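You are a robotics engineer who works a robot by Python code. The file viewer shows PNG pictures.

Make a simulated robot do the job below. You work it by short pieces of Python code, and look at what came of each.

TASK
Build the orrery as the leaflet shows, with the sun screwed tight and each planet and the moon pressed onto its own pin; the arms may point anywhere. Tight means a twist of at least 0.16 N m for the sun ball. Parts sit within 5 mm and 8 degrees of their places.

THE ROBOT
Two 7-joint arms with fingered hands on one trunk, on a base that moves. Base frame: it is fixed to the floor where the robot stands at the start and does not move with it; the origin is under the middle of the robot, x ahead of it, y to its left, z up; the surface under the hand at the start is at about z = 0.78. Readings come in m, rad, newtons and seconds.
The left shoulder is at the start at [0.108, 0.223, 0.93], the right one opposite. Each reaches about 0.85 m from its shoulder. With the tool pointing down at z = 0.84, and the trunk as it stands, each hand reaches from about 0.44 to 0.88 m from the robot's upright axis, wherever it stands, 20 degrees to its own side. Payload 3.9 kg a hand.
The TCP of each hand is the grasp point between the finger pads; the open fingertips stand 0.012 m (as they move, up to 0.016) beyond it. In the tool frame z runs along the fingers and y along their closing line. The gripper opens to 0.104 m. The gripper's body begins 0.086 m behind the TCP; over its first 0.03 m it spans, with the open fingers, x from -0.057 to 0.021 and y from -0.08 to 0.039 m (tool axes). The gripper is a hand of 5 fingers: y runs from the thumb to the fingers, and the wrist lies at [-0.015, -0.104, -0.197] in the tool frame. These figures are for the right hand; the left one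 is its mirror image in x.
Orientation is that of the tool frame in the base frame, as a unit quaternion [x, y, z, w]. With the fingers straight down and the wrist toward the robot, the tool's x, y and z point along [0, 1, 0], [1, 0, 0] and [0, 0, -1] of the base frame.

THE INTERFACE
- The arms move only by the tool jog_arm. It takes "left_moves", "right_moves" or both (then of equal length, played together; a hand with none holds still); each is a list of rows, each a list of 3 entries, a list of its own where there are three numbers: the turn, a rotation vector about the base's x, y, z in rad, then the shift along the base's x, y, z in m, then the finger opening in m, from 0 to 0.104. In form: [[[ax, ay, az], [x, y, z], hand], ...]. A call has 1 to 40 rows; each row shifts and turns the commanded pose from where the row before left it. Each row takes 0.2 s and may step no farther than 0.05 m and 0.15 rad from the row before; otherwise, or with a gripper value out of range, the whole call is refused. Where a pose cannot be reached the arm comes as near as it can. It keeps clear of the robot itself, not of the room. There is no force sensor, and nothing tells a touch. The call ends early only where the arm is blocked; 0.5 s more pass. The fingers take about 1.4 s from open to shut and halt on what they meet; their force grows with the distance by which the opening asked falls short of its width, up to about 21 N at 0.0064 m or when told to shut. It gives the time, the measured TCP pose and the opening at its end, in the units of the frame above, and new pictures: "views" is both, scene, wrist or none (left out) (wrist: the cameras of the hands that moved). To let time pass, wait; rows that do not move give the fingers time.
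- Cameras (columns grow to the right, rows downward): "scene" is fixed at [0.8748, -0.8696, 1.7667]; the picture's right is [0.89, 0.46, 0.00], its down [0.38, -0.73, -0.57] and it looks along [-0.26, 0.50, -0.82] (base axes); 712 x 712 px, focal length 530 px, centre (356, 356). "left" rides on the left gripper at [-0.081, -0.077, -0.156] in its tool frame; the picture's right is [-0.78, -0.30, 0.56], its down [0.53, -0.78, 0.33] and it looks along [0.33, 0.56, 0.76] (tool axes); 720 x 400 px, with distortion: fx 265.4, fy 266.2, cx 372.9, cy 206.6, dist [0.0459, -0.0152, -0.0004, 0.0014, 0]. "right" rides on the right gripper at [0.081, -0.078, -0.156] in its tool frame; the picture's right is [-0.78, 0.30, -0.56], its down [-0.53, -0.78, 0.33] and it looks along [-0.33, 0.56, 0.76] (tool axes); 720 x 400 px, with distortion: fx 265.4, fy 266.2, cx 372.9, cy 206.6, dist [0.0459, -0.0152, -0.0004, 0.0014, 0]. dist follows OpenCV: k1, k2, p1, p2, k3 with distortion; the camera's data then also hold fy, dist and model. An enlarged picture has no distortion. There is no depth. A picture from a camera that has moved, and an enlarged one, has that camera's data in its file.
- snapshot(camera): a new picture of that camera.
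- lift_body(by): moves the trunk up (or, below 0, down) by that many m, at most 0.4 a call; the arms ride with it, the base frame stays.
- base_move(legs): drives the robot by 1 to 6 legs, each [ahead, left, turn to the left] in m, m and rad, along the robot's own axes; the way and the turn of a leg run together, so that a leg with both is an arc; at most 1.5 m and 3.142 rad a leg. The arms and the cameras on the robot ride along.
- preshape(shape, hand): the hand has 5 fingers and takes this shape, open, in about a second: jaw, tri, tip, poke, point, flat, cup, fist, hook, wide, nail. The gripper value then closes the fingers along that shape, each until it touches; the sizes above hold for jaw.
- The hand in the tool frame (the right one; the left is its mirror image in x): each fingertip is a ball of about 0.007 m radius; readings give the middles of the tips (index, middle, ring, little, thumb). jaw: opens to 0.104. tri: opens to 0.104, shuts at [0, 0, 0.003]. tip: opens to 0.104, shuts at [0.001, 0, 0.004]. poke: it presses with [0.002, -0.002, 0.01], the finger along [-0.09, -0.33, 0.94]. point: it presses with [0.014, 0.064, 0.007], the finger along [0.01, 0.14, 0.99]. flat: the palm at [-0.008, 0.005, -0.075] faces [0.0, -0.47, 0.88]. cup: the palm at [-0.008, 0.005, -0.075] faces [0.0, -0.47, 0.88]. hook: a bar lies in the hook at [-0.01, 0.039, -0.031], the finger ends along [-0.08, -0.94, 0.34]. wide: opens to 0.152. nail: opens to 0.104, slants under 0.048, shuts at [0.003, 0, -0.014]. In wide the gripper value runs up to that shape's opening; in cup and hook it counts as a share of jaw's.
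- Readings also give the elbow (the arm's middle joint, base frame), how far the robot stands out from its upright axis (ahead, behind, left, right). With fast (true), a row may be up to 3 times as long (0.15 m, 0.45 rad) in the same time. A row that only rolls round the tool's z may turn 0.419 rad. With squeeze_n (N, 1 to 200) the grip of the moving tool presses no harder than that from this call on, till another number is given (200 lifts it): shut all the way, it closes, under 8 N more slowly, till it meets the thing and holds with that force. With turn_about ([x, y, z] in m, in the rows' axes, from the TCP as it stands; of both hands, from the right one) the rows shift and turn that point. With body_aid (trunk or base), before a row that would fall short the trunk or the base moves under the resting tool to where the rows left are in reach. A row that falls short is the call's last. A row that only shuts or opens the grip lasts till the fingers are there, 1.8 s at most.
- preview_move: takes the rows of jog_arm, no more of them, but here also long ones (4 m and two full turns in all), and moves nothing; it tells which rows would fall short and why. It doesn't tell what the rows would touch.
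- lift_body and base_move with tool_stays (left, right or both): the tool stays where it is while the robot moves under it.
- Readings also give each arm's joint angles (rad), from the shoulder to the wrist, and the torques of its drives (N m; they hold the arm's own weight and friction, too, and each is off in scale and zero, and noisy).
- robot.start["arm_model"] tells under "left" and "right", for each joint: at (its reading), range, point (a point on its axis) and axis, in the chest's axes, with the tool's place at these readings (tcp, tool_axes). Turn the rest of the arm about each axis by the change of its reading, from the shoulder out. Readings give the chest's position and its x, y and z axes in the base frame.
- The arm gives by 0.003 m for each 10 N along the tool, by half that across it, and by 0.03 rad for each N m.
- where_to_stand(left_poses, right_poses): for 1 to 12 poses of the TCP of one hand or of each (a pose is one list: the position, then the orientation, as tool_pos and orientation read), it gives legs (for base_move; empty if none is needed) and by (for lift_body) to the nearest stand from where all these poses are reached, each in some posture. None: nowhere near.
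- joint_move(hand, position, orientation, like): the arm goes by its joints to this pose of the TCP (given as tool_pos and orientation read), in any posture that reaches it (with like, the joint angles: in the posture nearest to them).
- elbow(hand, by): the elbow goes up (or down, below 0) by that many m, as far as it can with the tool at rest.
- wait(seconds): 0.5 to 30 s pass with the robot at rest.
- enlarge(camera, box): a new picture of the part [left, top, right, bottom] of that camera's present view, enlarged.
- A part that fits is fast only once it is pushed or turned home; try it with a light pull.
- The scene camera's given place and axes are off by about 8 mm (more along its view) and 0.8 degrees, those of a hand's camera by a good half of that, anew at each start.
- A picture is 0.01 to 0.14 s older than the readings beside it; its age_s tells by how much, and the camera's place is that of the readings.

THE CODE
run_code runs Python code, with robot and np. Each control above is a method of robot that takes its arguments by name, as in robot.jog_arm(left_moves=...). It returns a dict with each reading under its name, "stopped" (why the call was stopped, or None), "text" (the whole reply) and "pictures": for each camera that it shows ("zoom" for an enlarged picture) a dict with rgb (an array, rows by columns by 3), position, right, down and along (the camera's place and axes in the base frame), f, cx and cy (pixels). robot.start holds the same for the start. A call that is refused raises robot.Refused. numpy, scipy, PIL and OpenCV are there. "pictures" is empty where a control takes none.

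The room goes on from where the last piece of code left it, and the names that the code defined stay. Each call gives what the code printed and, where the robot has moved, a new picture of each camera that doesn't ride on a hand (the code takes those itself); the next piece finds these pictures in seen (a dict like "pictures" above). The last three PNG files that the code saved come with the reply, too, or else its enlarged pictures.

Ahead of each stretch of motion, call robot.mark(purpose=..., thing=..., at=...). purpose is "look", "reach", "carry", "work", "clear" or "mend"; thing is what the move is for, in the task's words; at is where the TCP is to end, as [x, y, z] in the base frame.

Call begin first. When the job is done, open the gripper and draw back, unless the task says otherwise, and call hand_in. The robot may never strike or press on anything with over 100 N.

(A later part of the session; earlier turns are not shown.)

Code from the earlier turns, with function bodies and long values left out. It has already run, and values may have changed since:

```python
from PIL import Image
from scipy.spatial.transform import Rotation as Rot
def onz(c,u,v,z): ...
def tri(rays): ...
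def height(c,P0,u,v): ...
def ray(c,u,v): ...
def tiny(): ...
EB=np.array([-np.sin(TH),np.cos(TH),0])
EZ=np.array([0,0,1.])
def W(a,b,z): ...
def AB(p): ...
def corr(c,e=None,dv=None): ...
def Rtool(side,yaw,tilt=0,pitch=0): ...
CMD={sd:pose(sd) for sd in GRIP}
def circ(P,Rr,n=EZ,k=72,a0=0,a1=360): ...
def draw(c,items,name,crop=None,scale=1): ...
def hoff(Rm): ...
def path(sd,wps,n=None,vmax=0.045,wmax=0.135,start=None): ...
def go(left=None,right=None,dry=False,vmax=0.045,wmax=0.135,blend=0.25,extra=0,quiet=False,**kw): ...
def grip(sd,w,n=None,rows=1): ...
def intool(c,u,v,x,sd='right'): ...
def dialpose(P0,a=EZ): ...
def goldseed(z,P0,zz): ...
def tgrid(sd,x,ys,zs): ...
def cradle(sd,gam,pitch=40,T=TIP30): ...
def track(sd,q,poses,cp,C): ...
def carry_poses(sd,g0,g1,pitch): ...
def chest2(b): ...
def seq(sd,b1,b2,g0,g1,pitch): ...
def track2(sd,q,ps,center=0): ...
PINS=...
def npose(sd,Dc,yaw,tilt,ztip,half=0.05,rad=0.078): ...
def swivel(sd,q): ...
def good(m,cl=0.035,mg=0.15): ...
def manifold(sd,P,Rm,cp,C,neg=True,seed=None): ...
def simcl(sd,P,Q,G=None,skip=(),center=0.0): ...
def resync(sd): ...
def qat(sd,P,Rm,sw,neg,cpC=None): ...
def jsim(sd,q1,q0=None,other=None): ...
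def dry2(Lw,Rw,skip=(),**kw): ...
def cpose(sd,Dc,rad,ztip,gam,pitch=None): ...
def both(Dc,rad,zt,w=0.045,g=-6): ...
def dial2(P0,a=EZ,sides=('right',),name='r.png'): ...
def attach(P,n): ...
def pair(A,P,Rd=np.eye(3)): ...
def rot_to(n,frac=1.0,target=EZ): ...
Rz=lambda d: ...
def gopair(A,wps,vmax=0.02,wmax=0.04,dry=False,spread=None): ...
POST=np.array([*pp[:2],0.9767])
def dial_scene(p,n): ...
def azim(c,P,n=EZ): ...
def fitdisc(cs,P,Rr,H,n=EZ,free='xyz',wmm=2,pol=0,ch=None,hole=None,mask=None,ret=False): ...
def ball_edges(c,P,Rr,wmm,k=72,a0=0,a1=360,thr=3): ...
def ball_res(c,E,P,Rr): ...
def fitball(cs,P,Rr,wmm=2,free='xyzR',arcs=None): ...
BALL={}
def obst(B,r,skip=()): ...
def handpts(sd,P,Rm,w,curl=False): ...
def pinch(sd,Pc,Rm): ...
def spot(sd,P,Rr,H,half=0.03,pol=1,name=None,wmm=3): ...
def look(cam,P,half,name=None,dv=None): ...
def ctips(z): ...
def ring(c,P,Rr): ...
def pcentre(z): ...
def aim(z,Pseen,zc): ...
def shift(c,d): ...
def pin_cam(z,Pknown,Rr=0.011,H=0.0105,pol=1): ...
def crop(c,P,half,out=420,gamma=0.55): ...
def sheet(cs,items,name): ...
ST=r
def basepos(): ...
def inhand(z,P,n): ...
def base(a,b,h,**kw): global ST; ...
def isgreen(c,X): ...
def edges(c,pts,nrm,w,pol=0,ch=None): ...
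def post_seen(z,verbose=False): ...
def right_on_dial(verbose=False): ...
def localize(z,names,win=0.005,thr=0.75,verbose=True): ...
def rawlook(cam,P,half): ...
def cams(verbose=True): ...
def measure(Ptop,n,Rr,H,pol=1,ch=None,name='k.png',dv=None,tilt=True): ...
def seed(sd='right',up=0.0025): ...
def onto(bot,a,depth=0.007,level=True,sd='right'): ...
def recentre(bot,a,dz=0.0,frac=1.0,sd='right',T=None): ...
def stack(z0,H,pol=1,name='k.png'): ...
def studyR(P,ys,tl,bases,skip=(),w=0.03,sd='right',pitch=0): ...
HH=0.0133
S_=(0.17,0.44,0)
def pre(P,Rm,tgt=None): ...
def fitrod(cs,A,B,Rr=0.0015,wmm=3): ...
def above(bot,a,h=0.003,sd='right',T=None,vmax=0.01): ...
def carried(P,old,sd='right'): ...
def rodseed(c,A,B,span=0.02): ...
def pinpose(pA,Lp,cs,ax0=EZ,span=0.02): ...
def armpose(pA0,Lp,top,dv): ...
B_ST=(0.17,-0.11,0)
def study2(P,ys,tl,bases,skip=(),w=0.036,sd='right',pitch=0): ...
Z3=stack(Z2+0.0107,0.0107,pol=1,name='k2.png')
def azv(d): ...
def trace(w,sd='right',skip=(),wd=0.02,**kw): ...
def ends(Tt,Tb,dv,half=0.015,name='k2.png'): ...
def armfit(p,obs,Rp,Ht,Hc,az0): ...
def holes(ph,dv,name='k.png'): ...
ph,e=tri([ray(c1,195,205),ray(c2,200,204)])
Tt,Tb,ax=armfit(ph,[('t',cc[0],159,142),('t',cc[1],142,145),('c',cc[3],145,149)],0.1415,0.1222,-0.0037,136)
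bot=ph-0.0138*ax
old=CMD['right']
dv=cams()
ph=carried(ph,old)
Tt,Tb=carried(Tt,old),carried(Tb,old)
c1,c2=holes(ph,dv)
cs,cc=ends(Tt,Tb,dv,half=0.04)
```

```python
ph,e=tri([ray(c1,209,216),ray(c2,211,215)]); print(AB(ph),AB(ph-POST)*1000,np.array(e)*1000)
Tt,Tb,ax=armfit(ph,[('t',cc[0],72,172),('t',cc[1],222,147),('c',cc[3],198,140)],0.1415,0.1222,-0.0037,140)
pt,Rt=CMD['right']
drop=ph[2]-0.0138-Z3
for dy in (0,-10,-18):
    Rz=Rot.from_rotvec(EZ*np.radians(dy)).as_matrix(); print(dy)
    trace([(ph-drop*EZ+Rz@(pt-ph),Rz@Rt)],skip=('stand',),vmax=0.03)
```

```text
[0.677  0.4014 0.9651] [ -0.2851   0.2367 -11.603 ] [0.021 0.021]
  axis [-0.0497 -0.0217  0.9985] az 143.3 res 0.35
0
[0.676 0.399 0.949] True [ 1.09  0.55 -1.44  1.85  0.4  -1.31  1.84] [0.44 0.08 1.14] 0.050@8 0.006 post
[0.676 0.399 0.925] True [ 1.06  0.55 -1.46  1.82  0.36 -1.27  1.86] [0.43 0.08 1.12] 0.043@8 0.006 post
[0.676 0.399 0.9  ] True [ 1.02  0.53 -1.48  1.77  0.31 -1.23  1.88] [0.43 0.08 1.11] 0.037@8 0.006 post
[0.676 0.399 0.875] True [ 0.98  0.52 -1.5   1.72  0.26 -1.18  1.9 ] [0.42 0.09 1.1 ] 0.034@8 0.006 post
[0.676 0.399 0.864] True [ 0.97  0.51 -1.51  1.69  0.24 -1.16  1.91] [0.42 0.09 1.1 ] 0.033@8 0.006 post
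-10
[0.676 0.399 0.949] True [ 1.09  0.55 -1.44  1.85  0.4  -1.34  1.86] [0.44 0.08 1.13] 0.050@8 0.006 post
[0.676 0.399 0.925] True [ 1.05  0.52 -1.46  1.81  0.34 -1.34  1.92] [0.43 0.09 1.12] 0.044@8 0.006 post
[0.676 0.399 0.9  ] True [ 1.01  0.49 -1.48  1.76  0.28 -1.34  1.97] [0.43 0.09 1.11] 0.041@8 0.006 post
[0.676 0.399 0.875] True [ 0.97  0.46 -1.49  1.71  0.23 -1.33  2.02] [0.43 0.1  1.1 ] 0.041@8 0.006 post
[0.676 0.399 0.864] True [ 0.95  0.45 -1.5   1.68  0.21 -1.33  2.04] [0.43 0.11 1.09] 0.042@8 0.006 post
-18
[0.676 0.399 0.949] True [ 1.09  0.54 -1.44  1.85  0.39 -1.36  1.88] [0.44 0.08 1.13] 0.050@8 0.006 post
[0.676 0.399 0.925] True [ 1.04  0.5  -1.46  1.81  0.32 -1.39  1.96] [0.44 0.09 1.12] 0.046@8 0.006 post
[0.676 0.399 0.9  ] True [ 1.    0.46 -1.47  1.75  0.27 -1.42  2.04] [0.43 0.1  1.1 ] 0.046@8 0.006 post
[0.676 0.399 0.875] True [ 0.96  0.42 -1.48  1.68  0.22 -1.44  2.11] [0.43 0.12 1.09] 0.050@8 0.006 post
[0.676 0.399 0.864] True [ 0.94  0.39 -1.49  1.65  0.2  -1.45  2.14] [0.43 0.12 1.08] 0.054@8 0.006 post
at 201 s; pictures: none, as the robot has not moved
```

```python
old=CMD['right']; pt,Rt=old
go(right=[(pt+W(0.0004,0.0001,-0.004),Rt),(pt+W(0.0005,0.0001,-0.04),Rt)],vmax=0.01,blend=0)
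dv=cams(); ph=carried(ph,old); Tt,Tb=carried(Tt,old),carried(Tb,old)
c1,c2=holes(ph,dv); cs,cc=ends(Tt,Tb,dv,half=0.03)
```

```text
t 202.5
 right [0.6777 0.3992 0.9244] w 0.0183 err mm [ 0.9  0.3 -0. ] deg [-0.  -0.   0.1] el [0.43 0.07 1.12] cl 0.041 q [ 1.04  0.55 -1.45  1.82  0.35 -1.28  1.86]
  right: 4 marks res 0.01 mm dv [-0.3 -0.1 -0.2 -0.   0.4 -1.2]
  left: 6 marks res 0.02 mm dv [-0.7 -0.1 -0.4  1.1 -0.1  0.1]
at 203 s; pictures: scene, k.png, k2.png
```

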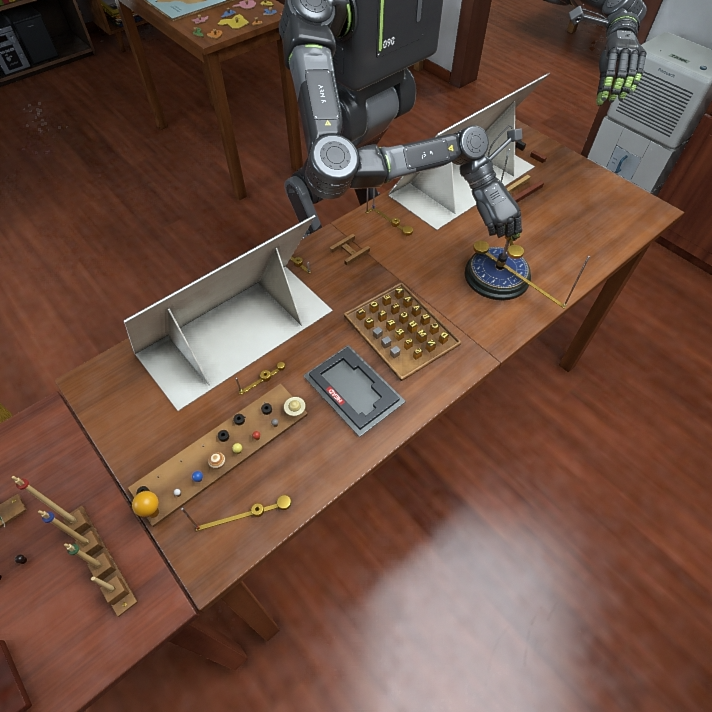

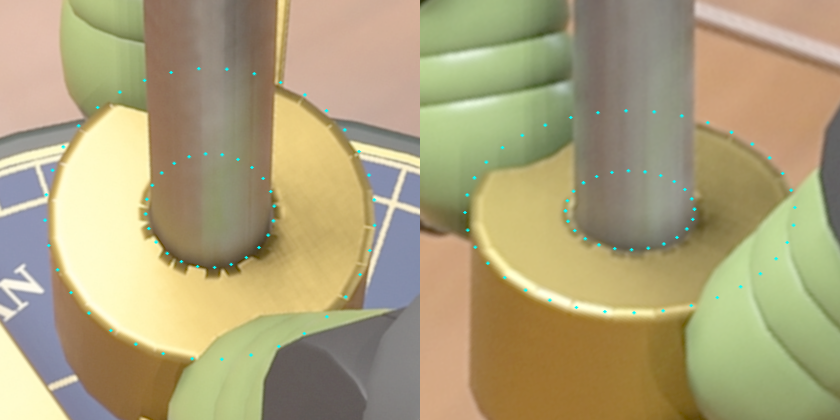

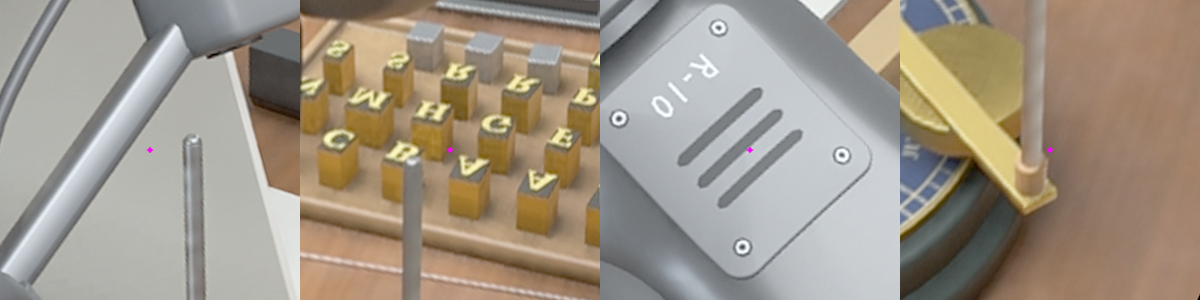

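```python
old=CMD['right']; pt,Rt=old
drop=ph[2]-0.0138-Z3-0.0005; Rz=Rot.from_rotvec(EZ*np.radians(-10)).as_matrix(); pc=np.array([*POST[:2],pt[2]])
go(right=[(pc-drop*EZ+Rz@(pt-pc),Rz@Rt)],vmax=0.015,blend=0)
dv=cams(); ph=carried(ph,old); Tt,Tb=carried(Tt,old),carried(Tb,old)
zl=look('left',ph,0.03,dv=dv[1]); zr=look('right',ph,0.02,dv=dv[0]); print(AB(ph))
sheet([crop(zr,ph,0.02),crop(zl,ph-0.012*EZ,0.03)],[circ(ph,0.011,EZ,36),circ(np.array([*POST[:2],Z3]),0.011,EZ,36)],'k.png')
```

```text
t 204.1
 right [0.6765 0.3985 0.8635] w 0.0188 err mm [ 0.  -0.5 -0.5] deg [-0.1  0.   0.3] el [0.43 0.1  1.09] cl 0.041 q [ 0.95  0.45 -1.49  1.69  0.21 -1.33  2.04]
  right: 5 marks res 0.01 mm dv [-0.1 -0.2  0.2 -0.5  0.1 -0. ]
  left: 5 marks res 0.01 mm dv [-0.2  0.6 -0.3  0.8 -0.   0.1]
[0.6776 0.4015 0.8647]
at 204 s; pictures: scene, k.png
```

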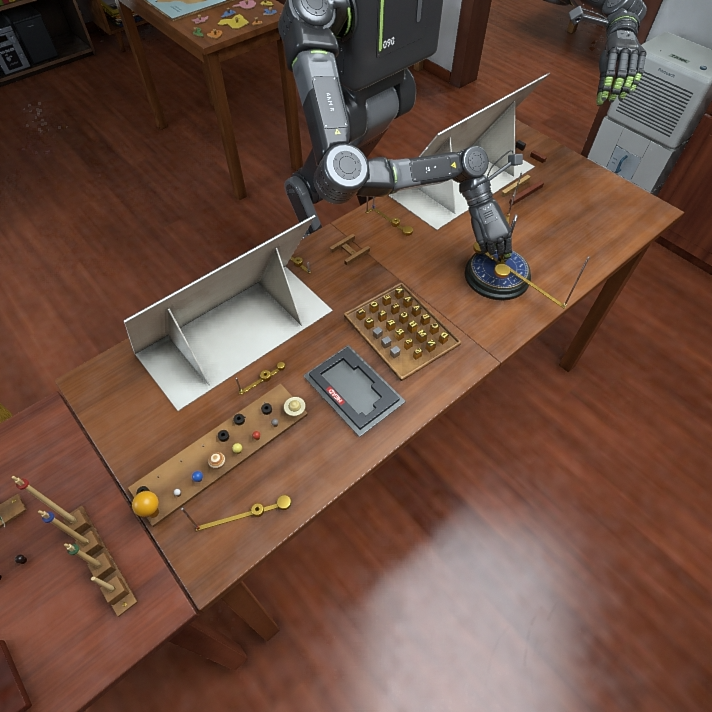

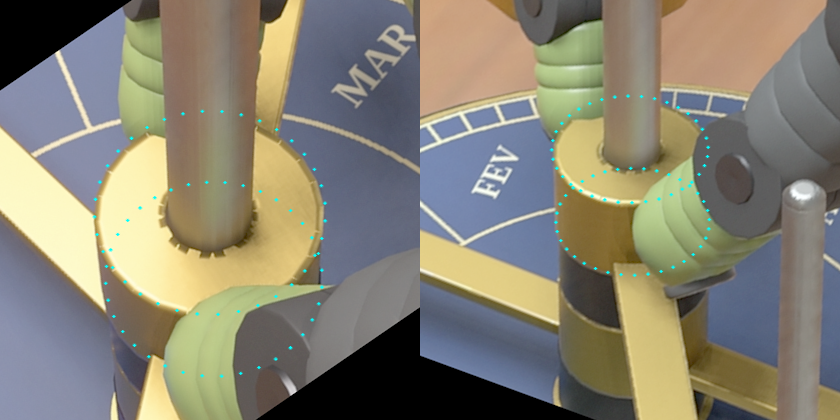

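```python
robot.mark(purpose='clear',thing='Jupiter arm',at=[float(x) for x in W(0.63,0.33,0.95)])
grip('right',0.034)
PINS['Jpin']=(np.array([*Tt[:2],0.78]),0.987,0.003); uJ=(Tt-POST); uJ[2]=0; uJ/=np.linalg.norm(uJ)
PINS['Jcw']=(np.array([*(POST-0.056*uJ)[:2],0.78]),0.863,0.018)
for nm,ys,tl in (('sp6',[-70,-55,-40,-25],25),('sp6',[-70,-55,-40,-25],18),('sp3',[-60,-45,-30,50,70,90],25),('sp3',[-60,-45,-30,50,70,90],12),('sp2',[10,30,60,90],20),('sp1',[60,75,90,105],25),('sp1',[60,75,90,105],12)):
    print(nm,tl,end=' '); study2(np.array([*PINS[nm][0][:2],0.7984]),ys,tl,[B_ST],skip=(nm,),w=0.032)
tiny()
```

```text
t 205.6
 right [0.6767 0.3993 0.8634] w 0.0330 err mm [ 0.3  0.2 -0.6] deg [-0.1  0.   0.3] el [0.43 0.1  1.09] cl 0.042 q [ 0.95  0.45 -1.49  1.69  0.21 -1.33  2.04]
sp6 25 (0.17, -0.11, 0) | y-70 h6peg4 cl43 sw15 [[-80, 14]] | y-55 h9peg4 cl69 sw20 [[-106, 19]] | y-40 h5Bsun cl104 sw19 [[-119, 18]] | y-25 h-4Bsun cl111 sw-11 [[-123, 13]]
sp6 18 (0.17, -0.11, 0) | y-70 h6peg4 cl43 sw7 [[-74, 25]] | y-55 h9peg4 cl62 sw22 [[-95, 21]] | y-40 h1Bsun cl90 sw20 [[-109, 20]] | y-25 h-9Bsun cl103 sw4 [[-119, 19]]
sp3 25 (0.17, -0.11, 0) | y-60 h2leaf cl-41 sw17 - | y-45 h-4leaf cl-36 sw-5 - | y-30 h-0leaf cl-22 sw24 - | y50 h-10Bjupi cl86 sw18 [[-78, 17]] | y70 h-1Bvenu cl87 sw20 [[-65, 20]] | y90 h-2Bvenu cl66 sw30 [[-36, 30], [169, 169]]
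sp3 12 (0.17, -0.11, 0) | y-60 h5peg5 cl-10 sw37 - | y-45 h4peg5 cl-22 sw36 - | y-30 h4peg5 cl-29 sw34 - | y50 h4Bjupi cl58 sw-13 [[-73, 24]] | y70 h8Bvenu cl77 sw26 [[-69, 26]] | y90 h4sp2 cl92 sw29 [[-57, 29]]
sp2 20 (0.17, -0.11, 0) | y10 h12Bmars cl12 sw20 - | y30 h10peg1 cl42 sw25 [[-52, 24]] | y60 h4peg1 cl74 sw24 [[-59, 24]] | y90 h3peg1 cl76 sw31 [[-34, 31]]
sp1 25 (0.17, -0.11, 0) | y60 h-2ring cl60 sw24 [[-31, 24]] | y75 h1ring cl61 sw27 [[-13, 26]] | y90 h-0Bsatu cl57 sw31 [[-1, 31]] | y105 h-6Bsatu cl44 sw37 [[3, 37], [171, 175]]
sp1 12 (0.17, -0.11, 0) | y60 h-0ring cl56 sw32 [[-17, 32]] | y75 h4ring cl66 sw31 [[-19, 31]] | y90 h6Bsatu cl74 sw34 [[-15, 33]] | y105 h5Bsatu cl76 sw35 [[-9, 35]]
at 206 s; pictures: scene, t.png
```

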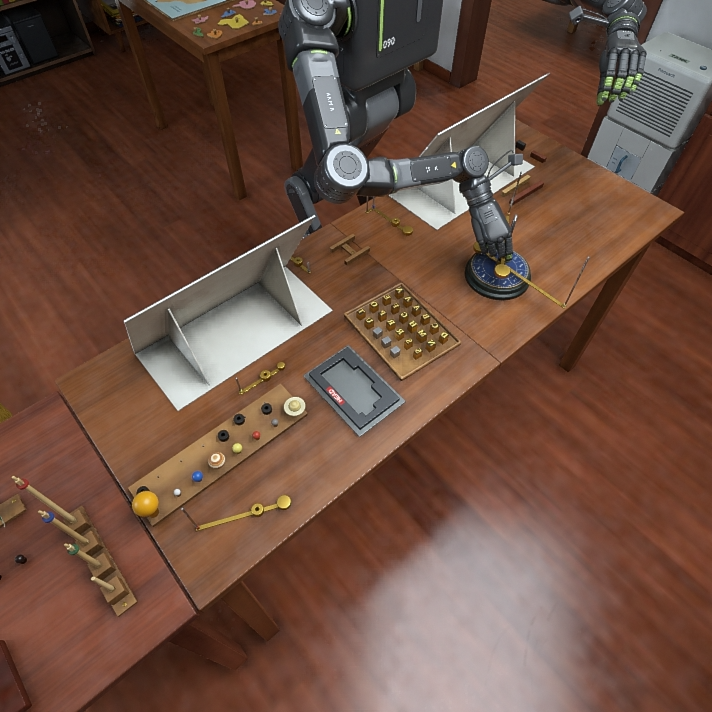

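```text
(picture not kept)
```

```python
P6=np.array([*PINS['sp6'][0][:2],0.7984]); R6=Rtool('right',-52,25)
Pp,Rp=pre(np.array([*P6[:2],1.02])+W(0.02,0,0),R6,B_ST); print(AB(Pp))
pt,Rt=CMD['right']; hx,hy=hoff(Rt)
w=[(pt-0.002*hx+0.018*EZ,Rt),(pt-0.035*hx+0.06*EZ,Rt),(W(0.64,0.24,1.0),Rtool('right',-38,25)),(Pp,Rp,0.032)]
trace(w,skip=('stand',),wd=0.034)
print(obst(*handpts('right',Pp-0.2*EB,Rp,0.032,True)))
print(AB(BALL['sun'][0]),BALL['sun'][1])
```

```text
[0.6252 0.0237 1.02  ]
[0.674 0.395 0.89 ] True [ 0.98  0.48 -1.47  1.75  0.25 -1.38  2.02] [0.43 0.1  1.1 ] 0.040@8 0.014 post
[0.659 0.369 0.924] True [ 1.01  0.58 -1.44  1.9   0.3  -1.44  2.  ] [0.42 0.07 1.12] 0.033@8 0.032 post
[0.65  0.336 0.953] True [ 1.03  0.69 -1.4   2.01  0.36 -1.46  2.01] [0.41 0.04 1.13] 0.040@8 0.058 post
[0.645 0.297 0.978] True [ 1.04  0.82 -1.34  2.1   0.43 -1.45  2.01] [0.39 0.   1.15] 0.065@8 0.091 post
[0.642 0.255 0.996] True [ 1.05  0.96 -1.3   2.15  0.5  -1.4   2.  ] [ 0.36 -0.03  1.17] 0.087@11 0.130 post
[0.637 0.214 1.004] True [ 1.04  1.07 -1.27  2.17  0.54 -1.34  1.99] [ 0.33 -0.05  1.18] 0.101@12 0.170 post
[0.633 0.172 1.01 ] True [ 1.04  1.19 -1.25  2.17  0.58 -1.28  1.98] [ 0.3  -0.07  1.2 ] 0.109@13 0.144 leaf
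[0.63  0.128 1.015] True [ 1.03  1.29 -1.23  2.16  0.62 -1.21  1.95] [ 0.27 -0.08  1.22] 0.111@24 0.117 leaf
[0.628 0.083 1.018] True [ 1.02  1.39 -1.22  2.12  0.66 -1.13  1.92] [ 0.25 -0.09  1.23] 0.090@24 0.097 leaf
[0.626 0.045 1.02 ] True [ 1.01  1.46 -1.22  2.07  0.7  -1.06  1.89] [ 0.23 -0.09  1.24] 0.081@24 0.088 leaf
[0.625 0.024 1.02 ] True [ 1.01  1.49 -1.22  2.04  0.72 -1.02  1.87] [ 0.22 -0.09  1.25] 0.080@24 0.087 leaf
(0.08677393161849775, 'leaf')
[ 0.6447 -0.5491  0.835 ] 0.02200176866396637
at 206 s; pictures: none, as the robot has not moved
```

```python
robot.mark(purpose='clear',thing='Jupiter arm',at=[float(x) for x in Pp])
r=go(right=w)
Z4=stack(Z3+HH,HH,pol=0)
zs=look('scene',np.array([*POST[:2],0.9]),0.2); zl=look('left',np.array([*POST[:2],0.9]),0.2)
Jt=np.array([*Tt[:2],0.986]); sheet([crop(zs,np.array([*POST[:2],0.9]),0.2,500),crop(zl,np.array([*POST[:2],0.9]),0.2,500)],[Jt],'k2.png')
cs,cc=ends(Jt,Jt-0.126*EZ,cams(),half=0.03,name='k3.png')
```

```text
t 208.9
 right [0.6272 0.024  1.02  ] w 0.0320 err mm [2.  0.3 0. ] deg [ 0.1 -0.1 -0.1] el [ 0.22 -0.1   1.25] cl 0.079 q [ 0.94  1.48 -1.16  2.05  0.71 -1.03  1.88]
top z 0.8638 (expected 0.8637) lateral 0.20 mm res 0.13
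  no landmarks
  left: 5 marks res 0.03 mm dv [ 0.4  1.   0.9 -0.1 -0.4 -0.1]
at 209 s; pictures: scene, k.png, k2.png, k3.png
```

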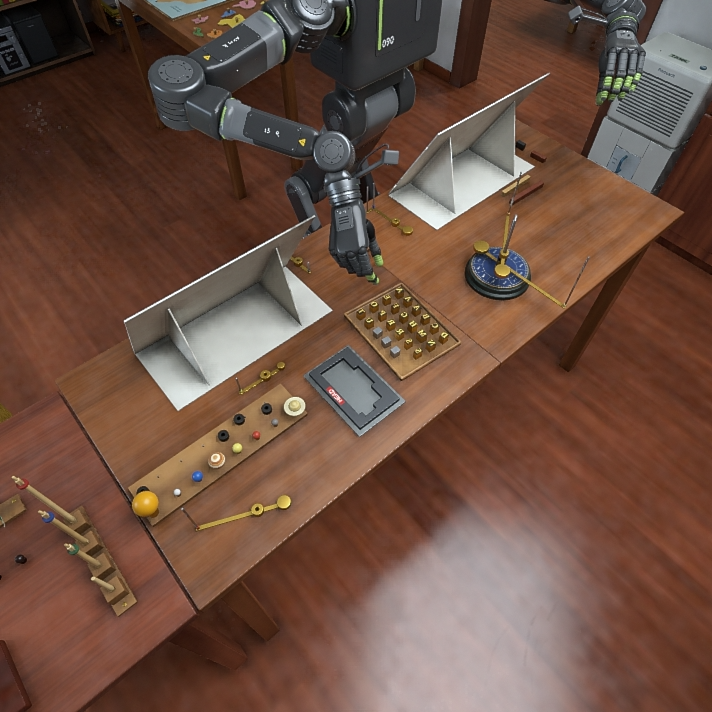

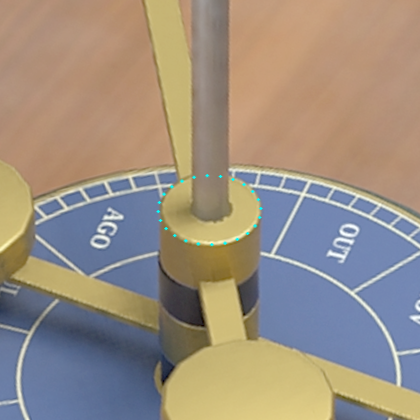

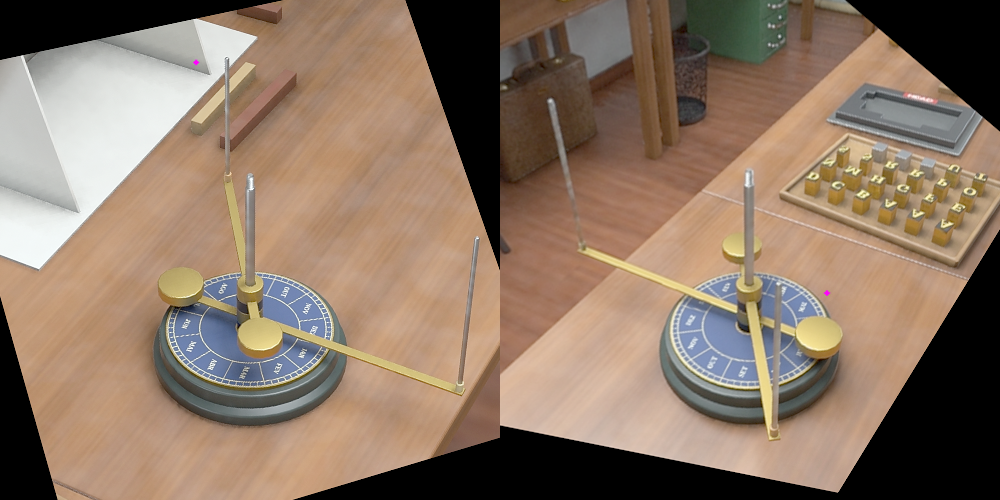

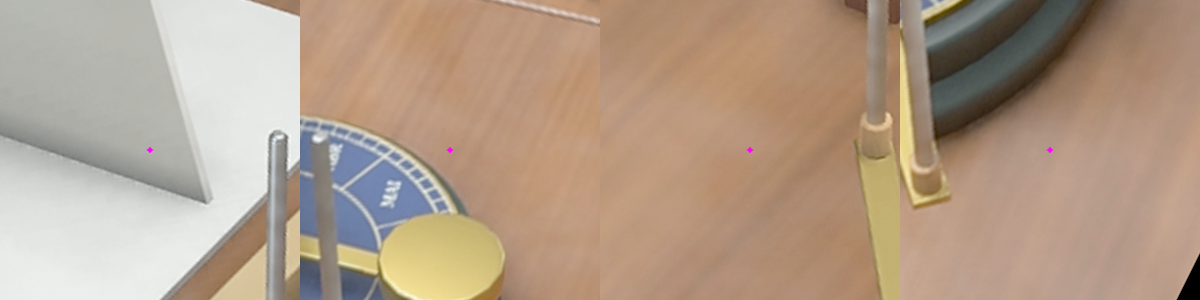

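```python
Jt,e=tri([ray(cc[0],279,136),ray(cc[1],20,139)]); d=AB(Jt-POST); print(AB(Jt),e,np.hypot(*d[:2]),np.degrees(np.arctan2(d[1],d[0])))
uJ=(Jt-POST); uJ[2]=0; uJ/=np.linalg.norm(uJ)
PINS['Jpin']=(np.array([*Jt[:2],0.78]),0.987,0.003); PINS['Jcw']=(np.array([*(POST-0.056*uJ)[:2],0.78]),0.863,0.018)
Pg=pinch('right',P6,R6)
robot.mark(purpose='reach',thing='spacer',at=[float(x) for x in Pg])
base(*B_ST)
w=[(Pg+W(0.0,0,0.1),R6),(Pg+0.03*EZ,R6)]
trace(w+[(Pg,R6)],skip=('sp6',),wd=0.032,vmax=0.03)
tiny()
```

```text
[0.5977 0.5135 0.991 ] [np.float64(0.00015912521362849706), np.float64(0.00015912521362865332)] 0.13761539695080635 125.33364815944097
t 212.9 None base [ 0.1706 -0.1116] h 0.1 [('left', [0.66, 0.084, 1.147]), ('right', [0.623, -0.54, 1.02])]
[ 0.618 -0.542  1.001] True [ 0.9   1.48 -1.19  2.03  0.66 -0.99  1.92] [ 0.22 -0.66  1.24] 0.126@20 0.130 leaf
[ 0.609 -0.543  0.97 ] True [ 0.84  1.48 -1.23  2.02  0.56 -0.93  2.01] [ 0.22 -0.66  1.24] 0.104@17 0.105 Bsun
[ 0.603 -0.544  0.938] True [ 0.79  1.46 -1.27  1.99  0.45 -0.88  2.09] [ 0.22 -0.66  1.23] 0.086@17 0.075 Bsun
[ 0.601 -0.545  0.906] True [ 0.74  1.42 -1.3   1.94  0.36 -0.84  2.16] [ 0.23 -0.65  1.22] 0.074@17 0.046 Bsun
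[ 0.601 -0.545  0.874] True [ 0.7   1.36 -1.33  1.87  0.27 -0.81  2.23] [ 0.24 -0.65  1.2 ] 0.068@17 0.019 Bsun
[ 0.601 -0.545  0.842] True [ 0.65  1.3  -1.34  1.79  0.18 -0.77  2.29] [ 0.24 -0.65  1.19] 0.070@17 0.003 Bsun
[ 0.601 -0.545  0.816] True [ 0.62  1.25 -1.35  1.72  0.12 -0.74  2.34] [ 0.25 -0.64  1.17] 0.073@17 0.007 Bsun
[ 0.601 -0.545  0.801] True [ 0.6   1.22 -1.36  1.68  0.09 -0.73  2.37] [ 0.25 -0.64  1.16] 0.076@17 0.010 peg4
at 213 s; pictures: scene, t.png
```

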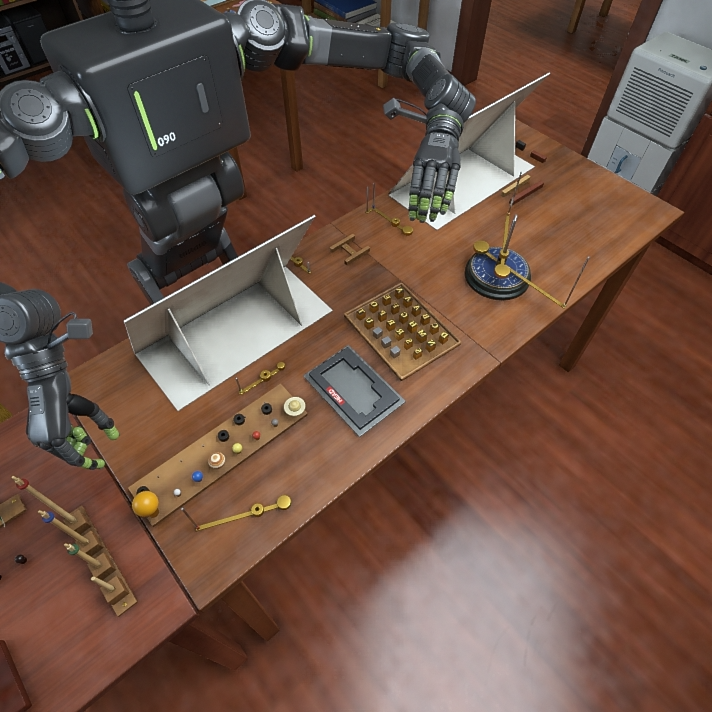

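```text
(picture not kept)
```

```python
Ps=BALL['sun'][0]
zs=look('scene',Ps,0.06); zr=look('right',Ps,0.07)
c,R_,e=fitball([zs,zr],Ps,0.022,wmm=5,arcs=[(-50,230),(0,360)]); print(AB(c),R_,e)
sheet([crop(zs,Ps,0.06),crop(zr,Ps,0.06)],[c,circ(np.array([*P6[:2],0.8008]),0.011,k=24),circ(c,R_,(zs['position']-c)/np.linalg.norm(zs['position']-c),30)],'k.png')
sc=corr(dict(seen['scene'],cam='scene'))
b0=onz(sc,78,520,0.80); print(AB(b0),height(sc,b0,18,482))
```

```text
[ 0.6465 -0.5488  0.8385] 0.021914344109938994 0.07560070666944724
[ 0.5732 -0.6584  0.8   ] (np.float64(1.0000014549971632), np.float64(0.003101979041885541))
at 213 s; pictures: k.png
```

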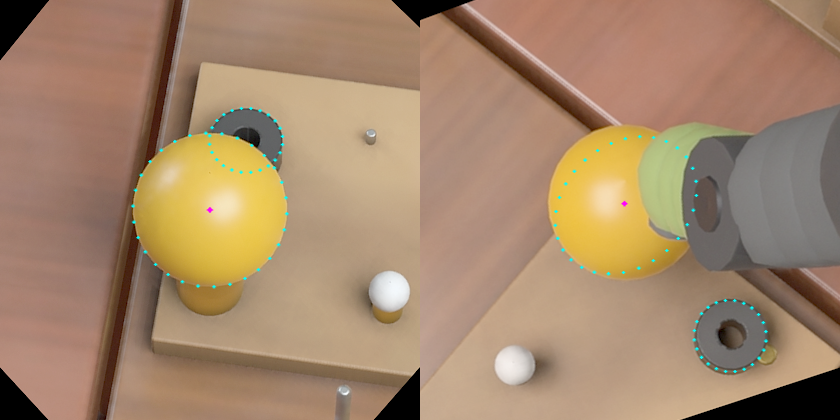

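```python
BALL['sun']=(c,0.022)
Pd=np.array([*b0[:2],0.9])
zs=look('scene',Pd,0.16); zr0=corr(dict(robot.snapshot(camera='right')['pictures']['right'],cam='right'))
Image.fromarray(zr0['rgb']).save('k0.png')
cS=crop(zs,Pd,0.16,600); draw(cS,[b0,np.array([*b0[:2],1.0])],'k2.png')
P6t=np.array([*P6[:2],0.8])
sheet([crop(look('scene',P6t,0.03),P6t,0.03),crop(look('right',P6t,0.03),P6t,0.03)],[],'k.png')
```

```text
at 213 s; pictures: k0.png, k2.png, k.png
```

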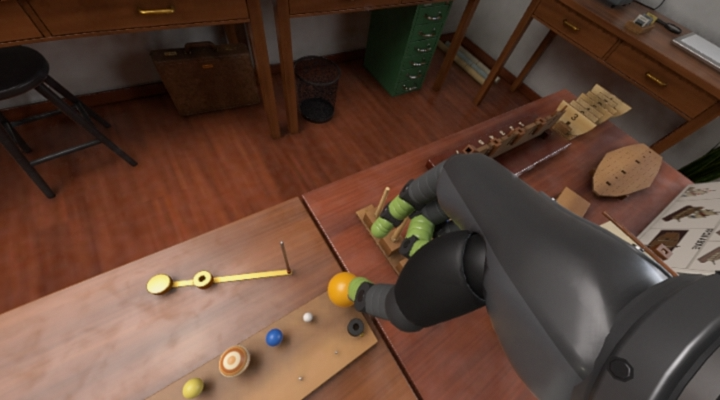

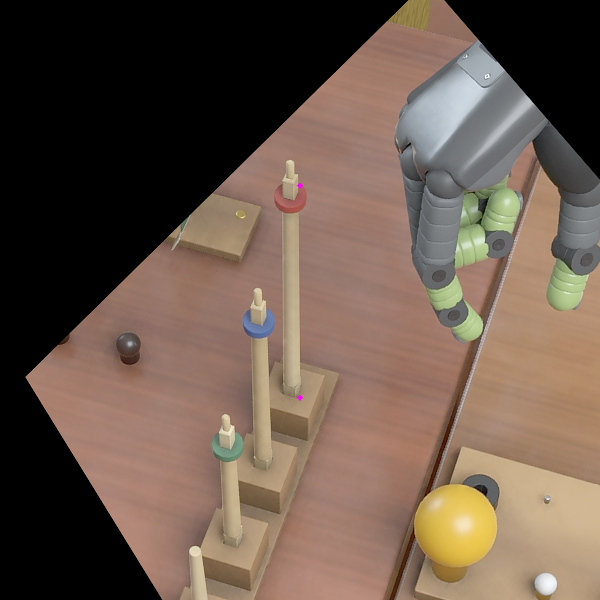

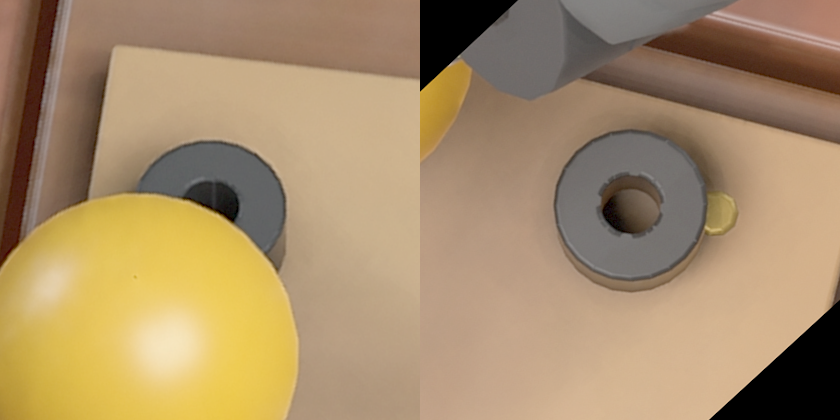

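```python
for nm,(ub,vb),(ut,vt) in (('red',(292,391),(290,163)),('blue',(263,464),(258,291)),('green',(233,540),(226,418))):
    for zb in (0.80,0.82):
        b_=onz(cS,ub,vb,zb); h_=height(cS,b_,ut,vt)[0]; print(nm,AB(b_),h_)
        PINS['d%s%d'%(nm,zb*100)]=(np.array([*b_[:2],0.78]),h_,0.008)
for y,tl in ((-45,25),(-52,25),(-60,25),(-66,25),(-60,20),(-66,20),(-60,15),(-66,15)):
    Rm=Rtool('right',y,tl); Pg=pinch('right',P6,Rm); hx,hy=hoff(Rm); s='y%d t%d'%(y,tl)
    for h in (0,0.015,0.03,0.05,0.08,0.12):
        H_=handpts('right',Pg+h*EZ-min(h,0.03)*0.25*hx,Rm,0.032,True)
        dd=min(((np.hypot((np.linalg.norm((H_[0]-p_)[:,:2],axis=1)-rr).clip(0),(H_[0][:,2]-t_).clip(0)))-H_[1]).min() for k,(p_,t_,rr) in PINS.items() if k[0]=='d')
        ds=(np.linalg.norm(H_[0]-BALL['sun'][0],axis=1)-0.022-H_[1]).min()
        s+=' | h%.0f dow %.0f sun %.0f'%(h*1000,dd*1000,ds*1000)
    print(s,obst(*handpts('right',Pg,Rm,0.032,True),('sp6',)))
```

```text
red [ 0.5705 -0.6638  0.8   ] 1.012242123410556
red [ 0.5822 -0.66    0.82  ] 1.0278560216305308
blue [ 0.6213 -0.6647  0.8   ] 0.97214823191886
blue [ 0.6319 -0.661   0.82  ] 0.9885906927540876
green [ 0.6717 -0.6656  0.8   ] 0.9307915442311726
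green [ 0.6812 -0.6618  0.82  ] 0.9480886640689019
y-45 t25 | h0 dow 26 sun 10 | h15 dow 25 sun 10 | h30 dow 23 sun 10 | h50 dow 23 sun 10 | h80 dow 23 sun 26 | h120 dow 23 sun 60 (0.010158383658451363, 'Bsun')
y-52 t25 | h0 dow 34 sun 14 | h15 dow 32 sun 13 | h30 dow 31 sun 13 | h50 dow 31 sun 13 | h80 dow 31 sun 28 | h120 dow 31 sun 61 (0.009911026551496564, 'peg4')
y-60 t25 | h0 dow 43 sun 18 | h15 dow 43 sun 17 | h30 dow 42 sun 17 | h50 dow 42 sun 16 | h80 dow 42 sun 31 | h120 dow 42 sun 63 (0.007637395944324226, 'peg4')
y-66 t25 | h0 dow 51 sun 22 | h15 dow 51 sun 20 | h30 dow 51 sun 19 | h50 dow 51 sun 19 | h80 dow 51 sun 33 | h120 dow 51 sun 64 (0.006439420555587933, 'peg4')
y-60 t20 | h0 dow 45 sun 16 | h15 dow 44 sun 16 | h30 dow 43 sun 17 | h50 dow 43 sun 17 | h80 dow 43 sun 31 | h120 dow 43 sun 63 (0.007626066591010254, 'peg4')
y-66 t20 | h0 dow 51 sun 19 | h15 dow 51 sun 19 | h30 dow 51 sun 19 | h50 dow 51 sun 19 | h80 dow 51 sun 33 | h120 dow 51 sun 64 (0.006433306023892709, 'peg4')
y-60 t15 | h0 dow 46 sun 13 | h15 dow 45 sun 15 | h30 dow 44 sun 16 | h50 dow 44 sun 17 | h80 dow 44 sun 31 | h120 dow 44 sun 63 (0.007613771774094363, 'peg4')
y-66 t15 | h0 dow 52 sun 17 | h15 dow 52 sun 18 | h30 dow 51 sun 19 | h50 dow 51 sun 19 | h80 dow 51 sun 33 | h120 dow 51 sun 64 (0.0064263489733056255, 'peg4')
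at 213 s; pictures: none, as the robot has not moved
```

```python
R6=Rtool('right',-58,25); Pg=pinch('right',P6,R6); hx,hy=hoff(R6)
w=[(Pg+0.1*EZ-0.006*hx,R6),(Pg+0.022*EZ-0.002*hx,R6)]
dry2(None,w,skip=('sp6',),vmax=0.035)
r=go(right=w,vmax=0.035)
ps,e,z=spot('right',np.array([*P6[:2],0.8008]),0.011,0.0107,name='k.png'); print(AB(ps),e,AB(ps-pcentre(z)))
```

```text
right 7 ok True armcl 0.056 hand 0.011 Bsun@5 margin 0.47 end q [ 0.64  1.25 -1.36  1.77  0.15 -0.87  2.4 ] sw -4
hand to hand 0.506
t 214.8
 right [ 0.5973 -0.5445  0.8223] w 0.0319 err mm [-1.6  1.4 -1.1] deg [0.3 0.1 0.1] el [ 0.25 -0.64  1.17] cl 0.056 q [ 0.64  1.27 -1.36  1.81  0.15 -0.88  2.4 ]
[ 0.6024 -0.5445  0.8008] 0.028073959620204467 [ 0.0037 -0.002  -0.0194]
at 215 s; pictures: scene, k.png
```

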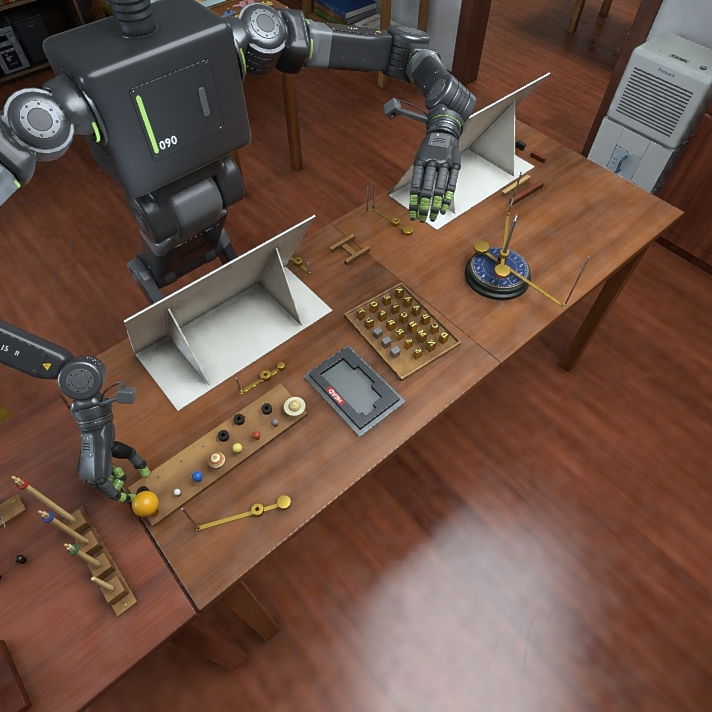

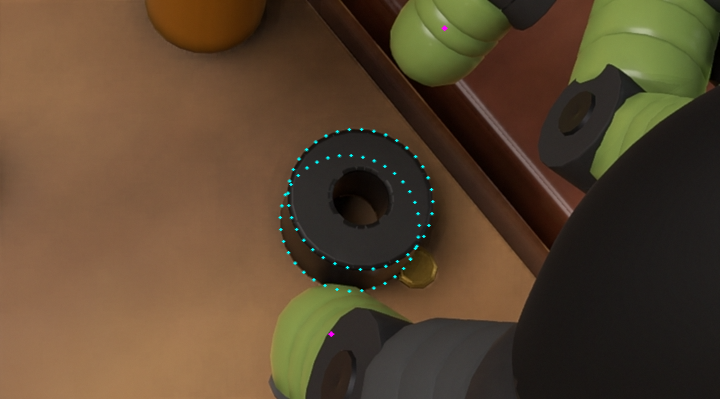

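```python
tg=aim(z,ps,0.7984); Rt=CMD['right'][1]
r=go(right=[(tg+0.011*EZ,Rt),(tg,Rt)],vmax=0.008,blend=0)
ps,e,z=spot('right',ps,0.011,0.0107,name='k.png'); print(AB(ps),e,AB(ps-pcentre(z)),AB(pcentre(z)))
```

```text
t 216.0
 right [ 0.6016 -0.5476  0.803 ] w 0.0319 err mm [-0.6 -0.1  1.9] deg [0.3 0.1 0.1] el [ 0.26 -0.64  1.16] cl 0.065 q [ 0.62  1.23 -1.36  1.73  0.13 -0.84  2.42]
[ 0.602  -0.5447  0.8008] 0.06333681856500288 [-0.0016  0.0022  0.0017] [ 0.6035 -0.5468  0.7991]
at 216 s; pictures: scene, k.png
```

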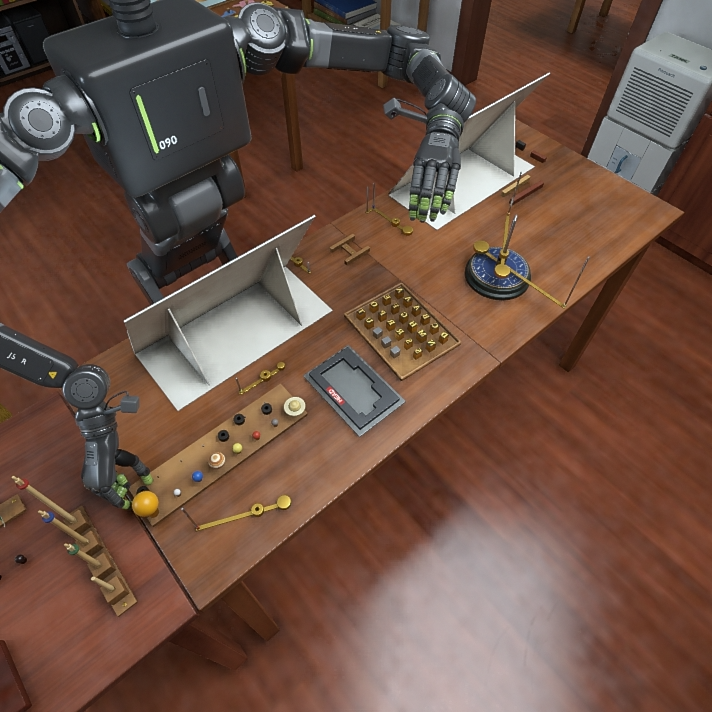

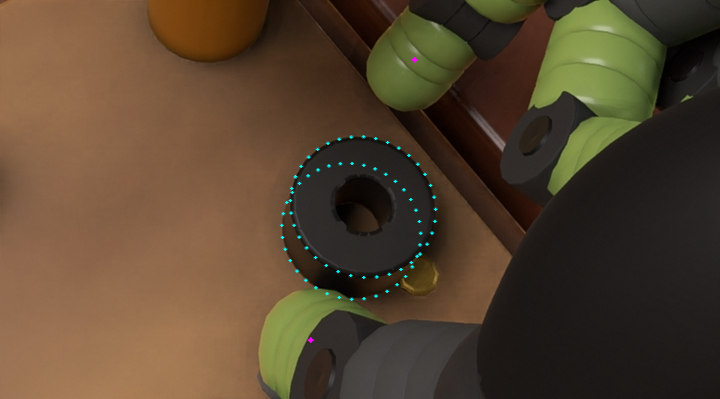

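```python
tg=aim(z,ps,0.7984); pt,Rt=CMD['right']; print(AB(tg-pt))
r=go(right=[(pt+0.6*(tg-pt)-0.0004*EZ,Rt,0.029)],vmax=0.01,blend=0)
grip('right',0.0,8)
ps2,e,z=spot('right',ps,0.011,0.0107,name='k0.png'); print(AB(ps2),e,AB(ps2-pcentre(z)),AB(pcentre(z)))
off=z['tool'][1].T@(ps2-z['tool'][0]); print(off)
robot.mark(purpose='carry',thing='spacer',at=[float(x) for x in POST+0.01*EZ])
old=CMD['right']; pt,Rt=old
r=go(right=[(pt+0.012*EZ-0.001*hx,Rt),(pt+0.06*EZ-0.006*hx,Rt)],vmax=0.018,blend=0)
ps3,e,z=spot('right',carried(ps2,old),0.011,0.0107,name='k.png'); print(AB(ps3),e,AB(ps3-pcentre(z)))
```

```text
[-0.0016  0.0022 -0.0004]
t 216.7
 right [ 0.5997 -0.5465  0.7998] w 0.0266 err mm [-1.5 -0.3 -0.6] deg [0.2 0.2 0.1] el [ 0.26 -0.64  1.16] cl 0.064 q [ 0.62  1.23 -1.36  1.73  0.12 -0.84  2.42]
t 217.6
 right [ 0.5999 -0.5469  0.7999] w 0.0240 err mm [-1.4 -0.7 -0.5] deg [0.2 0.2 0.1] el [ 0.26 -0.64  1.16] cl 0.064 q [ 0.62  1.23 -1.36  1.73  0.12 -0.84  2.42]
[ 0.6023 -0.5439  0.8008] 0.04493320473088376 [ 0.0003 -0.0001  0.0028] [ 0.602  -0.5439  0.798 ]
[0.0024 0.0002 0.0009]
t 219.3
 right [ 0.5967 -0.5498  0.8614] w 0.0207 err mm [ 0.6 -0.4  1. ] deg [0.2 0.2 0.1] el [ 0.24 -0.65  1.19] cl 0.058 q [ 0.67  1.35 -1.31  1.89  0.25 -0.9   2.33]
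[ 0.5978 -0.5467  0.8608] 0.05157929461530389 [0.0004 0.0007 0.0035]
at 219 s; pictures: scene, k0.png, k.png
```

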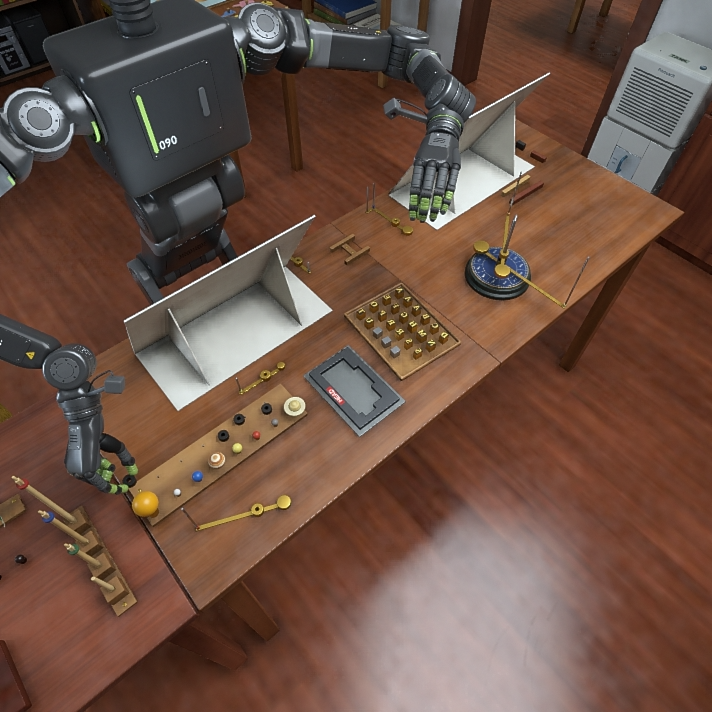

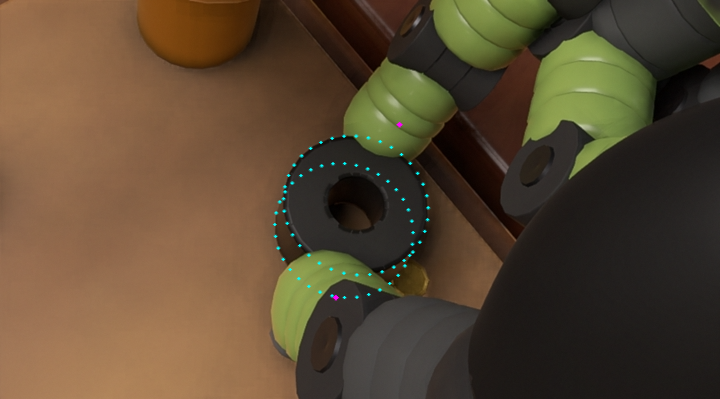

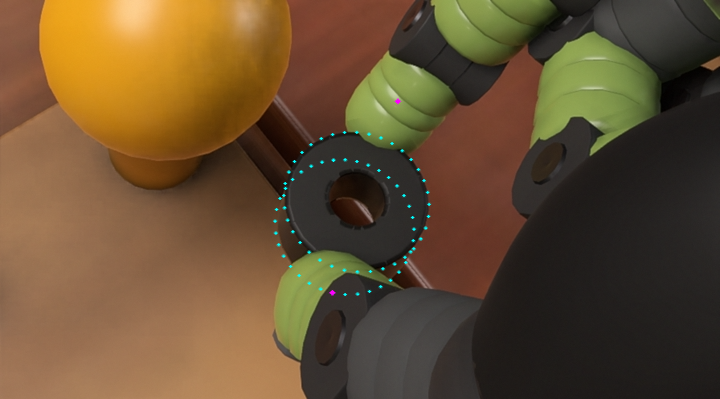

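```python
PINS.pop('sp6',None)
pt,Rt=CMD['right']
Rs_=Rtool('right',20,25); Ptop=POST+0.04*EZ
Pp,Rp=pre(Ptop-Rs_@off,Rs_,S_); print(AB(Pp))
w=[(pt+W(0.0,0.012,0.06),Rt),(W(0.64,-0.43,1.0),Rtool('right',-35,25)),(Pp,Rp)]
dry2(None,w)
P_,Q_=path('right',w)[1:]
m=min(obst(*handpts('right',p_,R_,0.02,True))[0] for p_,R_ in zip(P_[1:],Q_[1:].as_matrix()))
if m>0.012:
    r=go(right=w)
    base(*S_)
    top=CMD['right'][0]+CMD['right'][1]@off; print(AB(top-POST))
    p,a,bot=measure(top,EZ,0.011,0.0107,pol=1,dv=cams())
```

```text
[ 0.6788 -0.1519  1.0165]
right 14 ok True armcl 0.056 hand 0.036 Bsun@0 margin 0.42 end q [ 1.2   0.66 -1.28  1.7   1.18 -0.9   0.82] sw -13
hand to hand 0.211
t 223.2
 right [ 0.68   -0.1534  1.0185] w 0.0209 err mm [ 1.2 -1.5  2. ] deg [-0.   0.1 -0. ] el [ 0.43 -0.52  1.17] cl 0.095 q [ 1.21  0.67 -1.28  1.71  1.18 -0.91  0.82]
t 227.2 None base [0.1633 0.442 ] h -0.5 [('left', [0.665, 0.64, 1.145]), ('right', [0.681, 0.399, 1.018])]
[0.0031 0.0005 0.0416]
  right: 5 marks res 0.02 mm dv [-0.4 -0.2  0.6 -0.6  0.2  0. ]
  left: 5 marks res 0.02 mm dv [-1.2 -0.2 -0.   0.   0.4  0. ]
top [0.6802 0.4037 1.0163] axis [-0.0101  0.0069  0.9999] bottom-post mm [ 2.99  2.4  28.85] res 0.06 86
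at 227 s; pictures: scene, k.png
```

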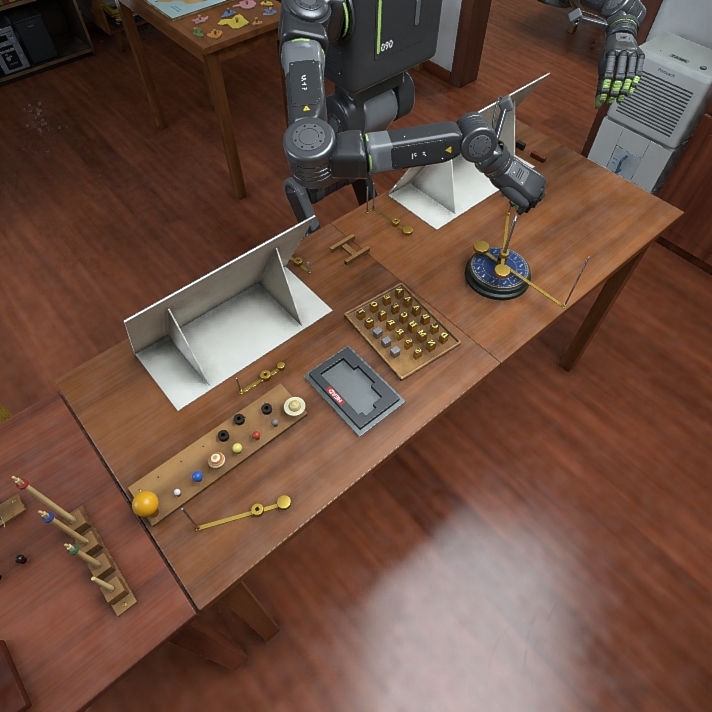

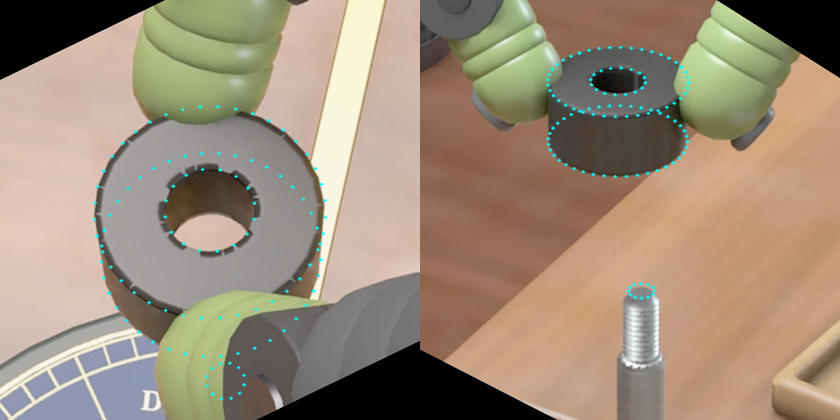

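```python
pt,Rt=CMD['right']; print(swivel('right',np.array(ST['right_joint angles'])))
trace([(pt+(POST-bot)*[1,1,0]-(bot[2]-Z4)*EZ,Rt)],skip=('stand','post'),vmax=0.04)
```

```text
-12.803686704176705
[0.681 0.399 0.997] True [ 1.17  0.66 -1.3   1.68  1.16 -0.86  0.81] [0.43 0.04 1.16] 0.063@8 0.126 Jpin
[0.68  0.398 0.962] True [ 1.11  0.65 -1.32  1.65  1.12 -0.8   0.79] [0.42 0.04 1.15] 0.049@8 0.095 Jcw
[0.679 0.398 0.927] True [ 1.06  0.64 -1.34  1.6   1.09 -0.74  0.77] [0.42 0.04 1.13] 0.038@8 0.063 Jcw
[0.678 0.397 0.892] True [ 1.01  0.61 -1.36  1.54  1.06 -0.67  0.74] [0.41 0.05 1.12] 0.028@8 0.036 Jcw
[0.678 0.397 0.876] True [ 0.99  0.6  -1.37  1.51  1.06 -0.64  0.72] [0.41 0.05 1.11] 0.024@8 0.025 Jcw
at 227 s; pictures: none, as the robot has not moved
```

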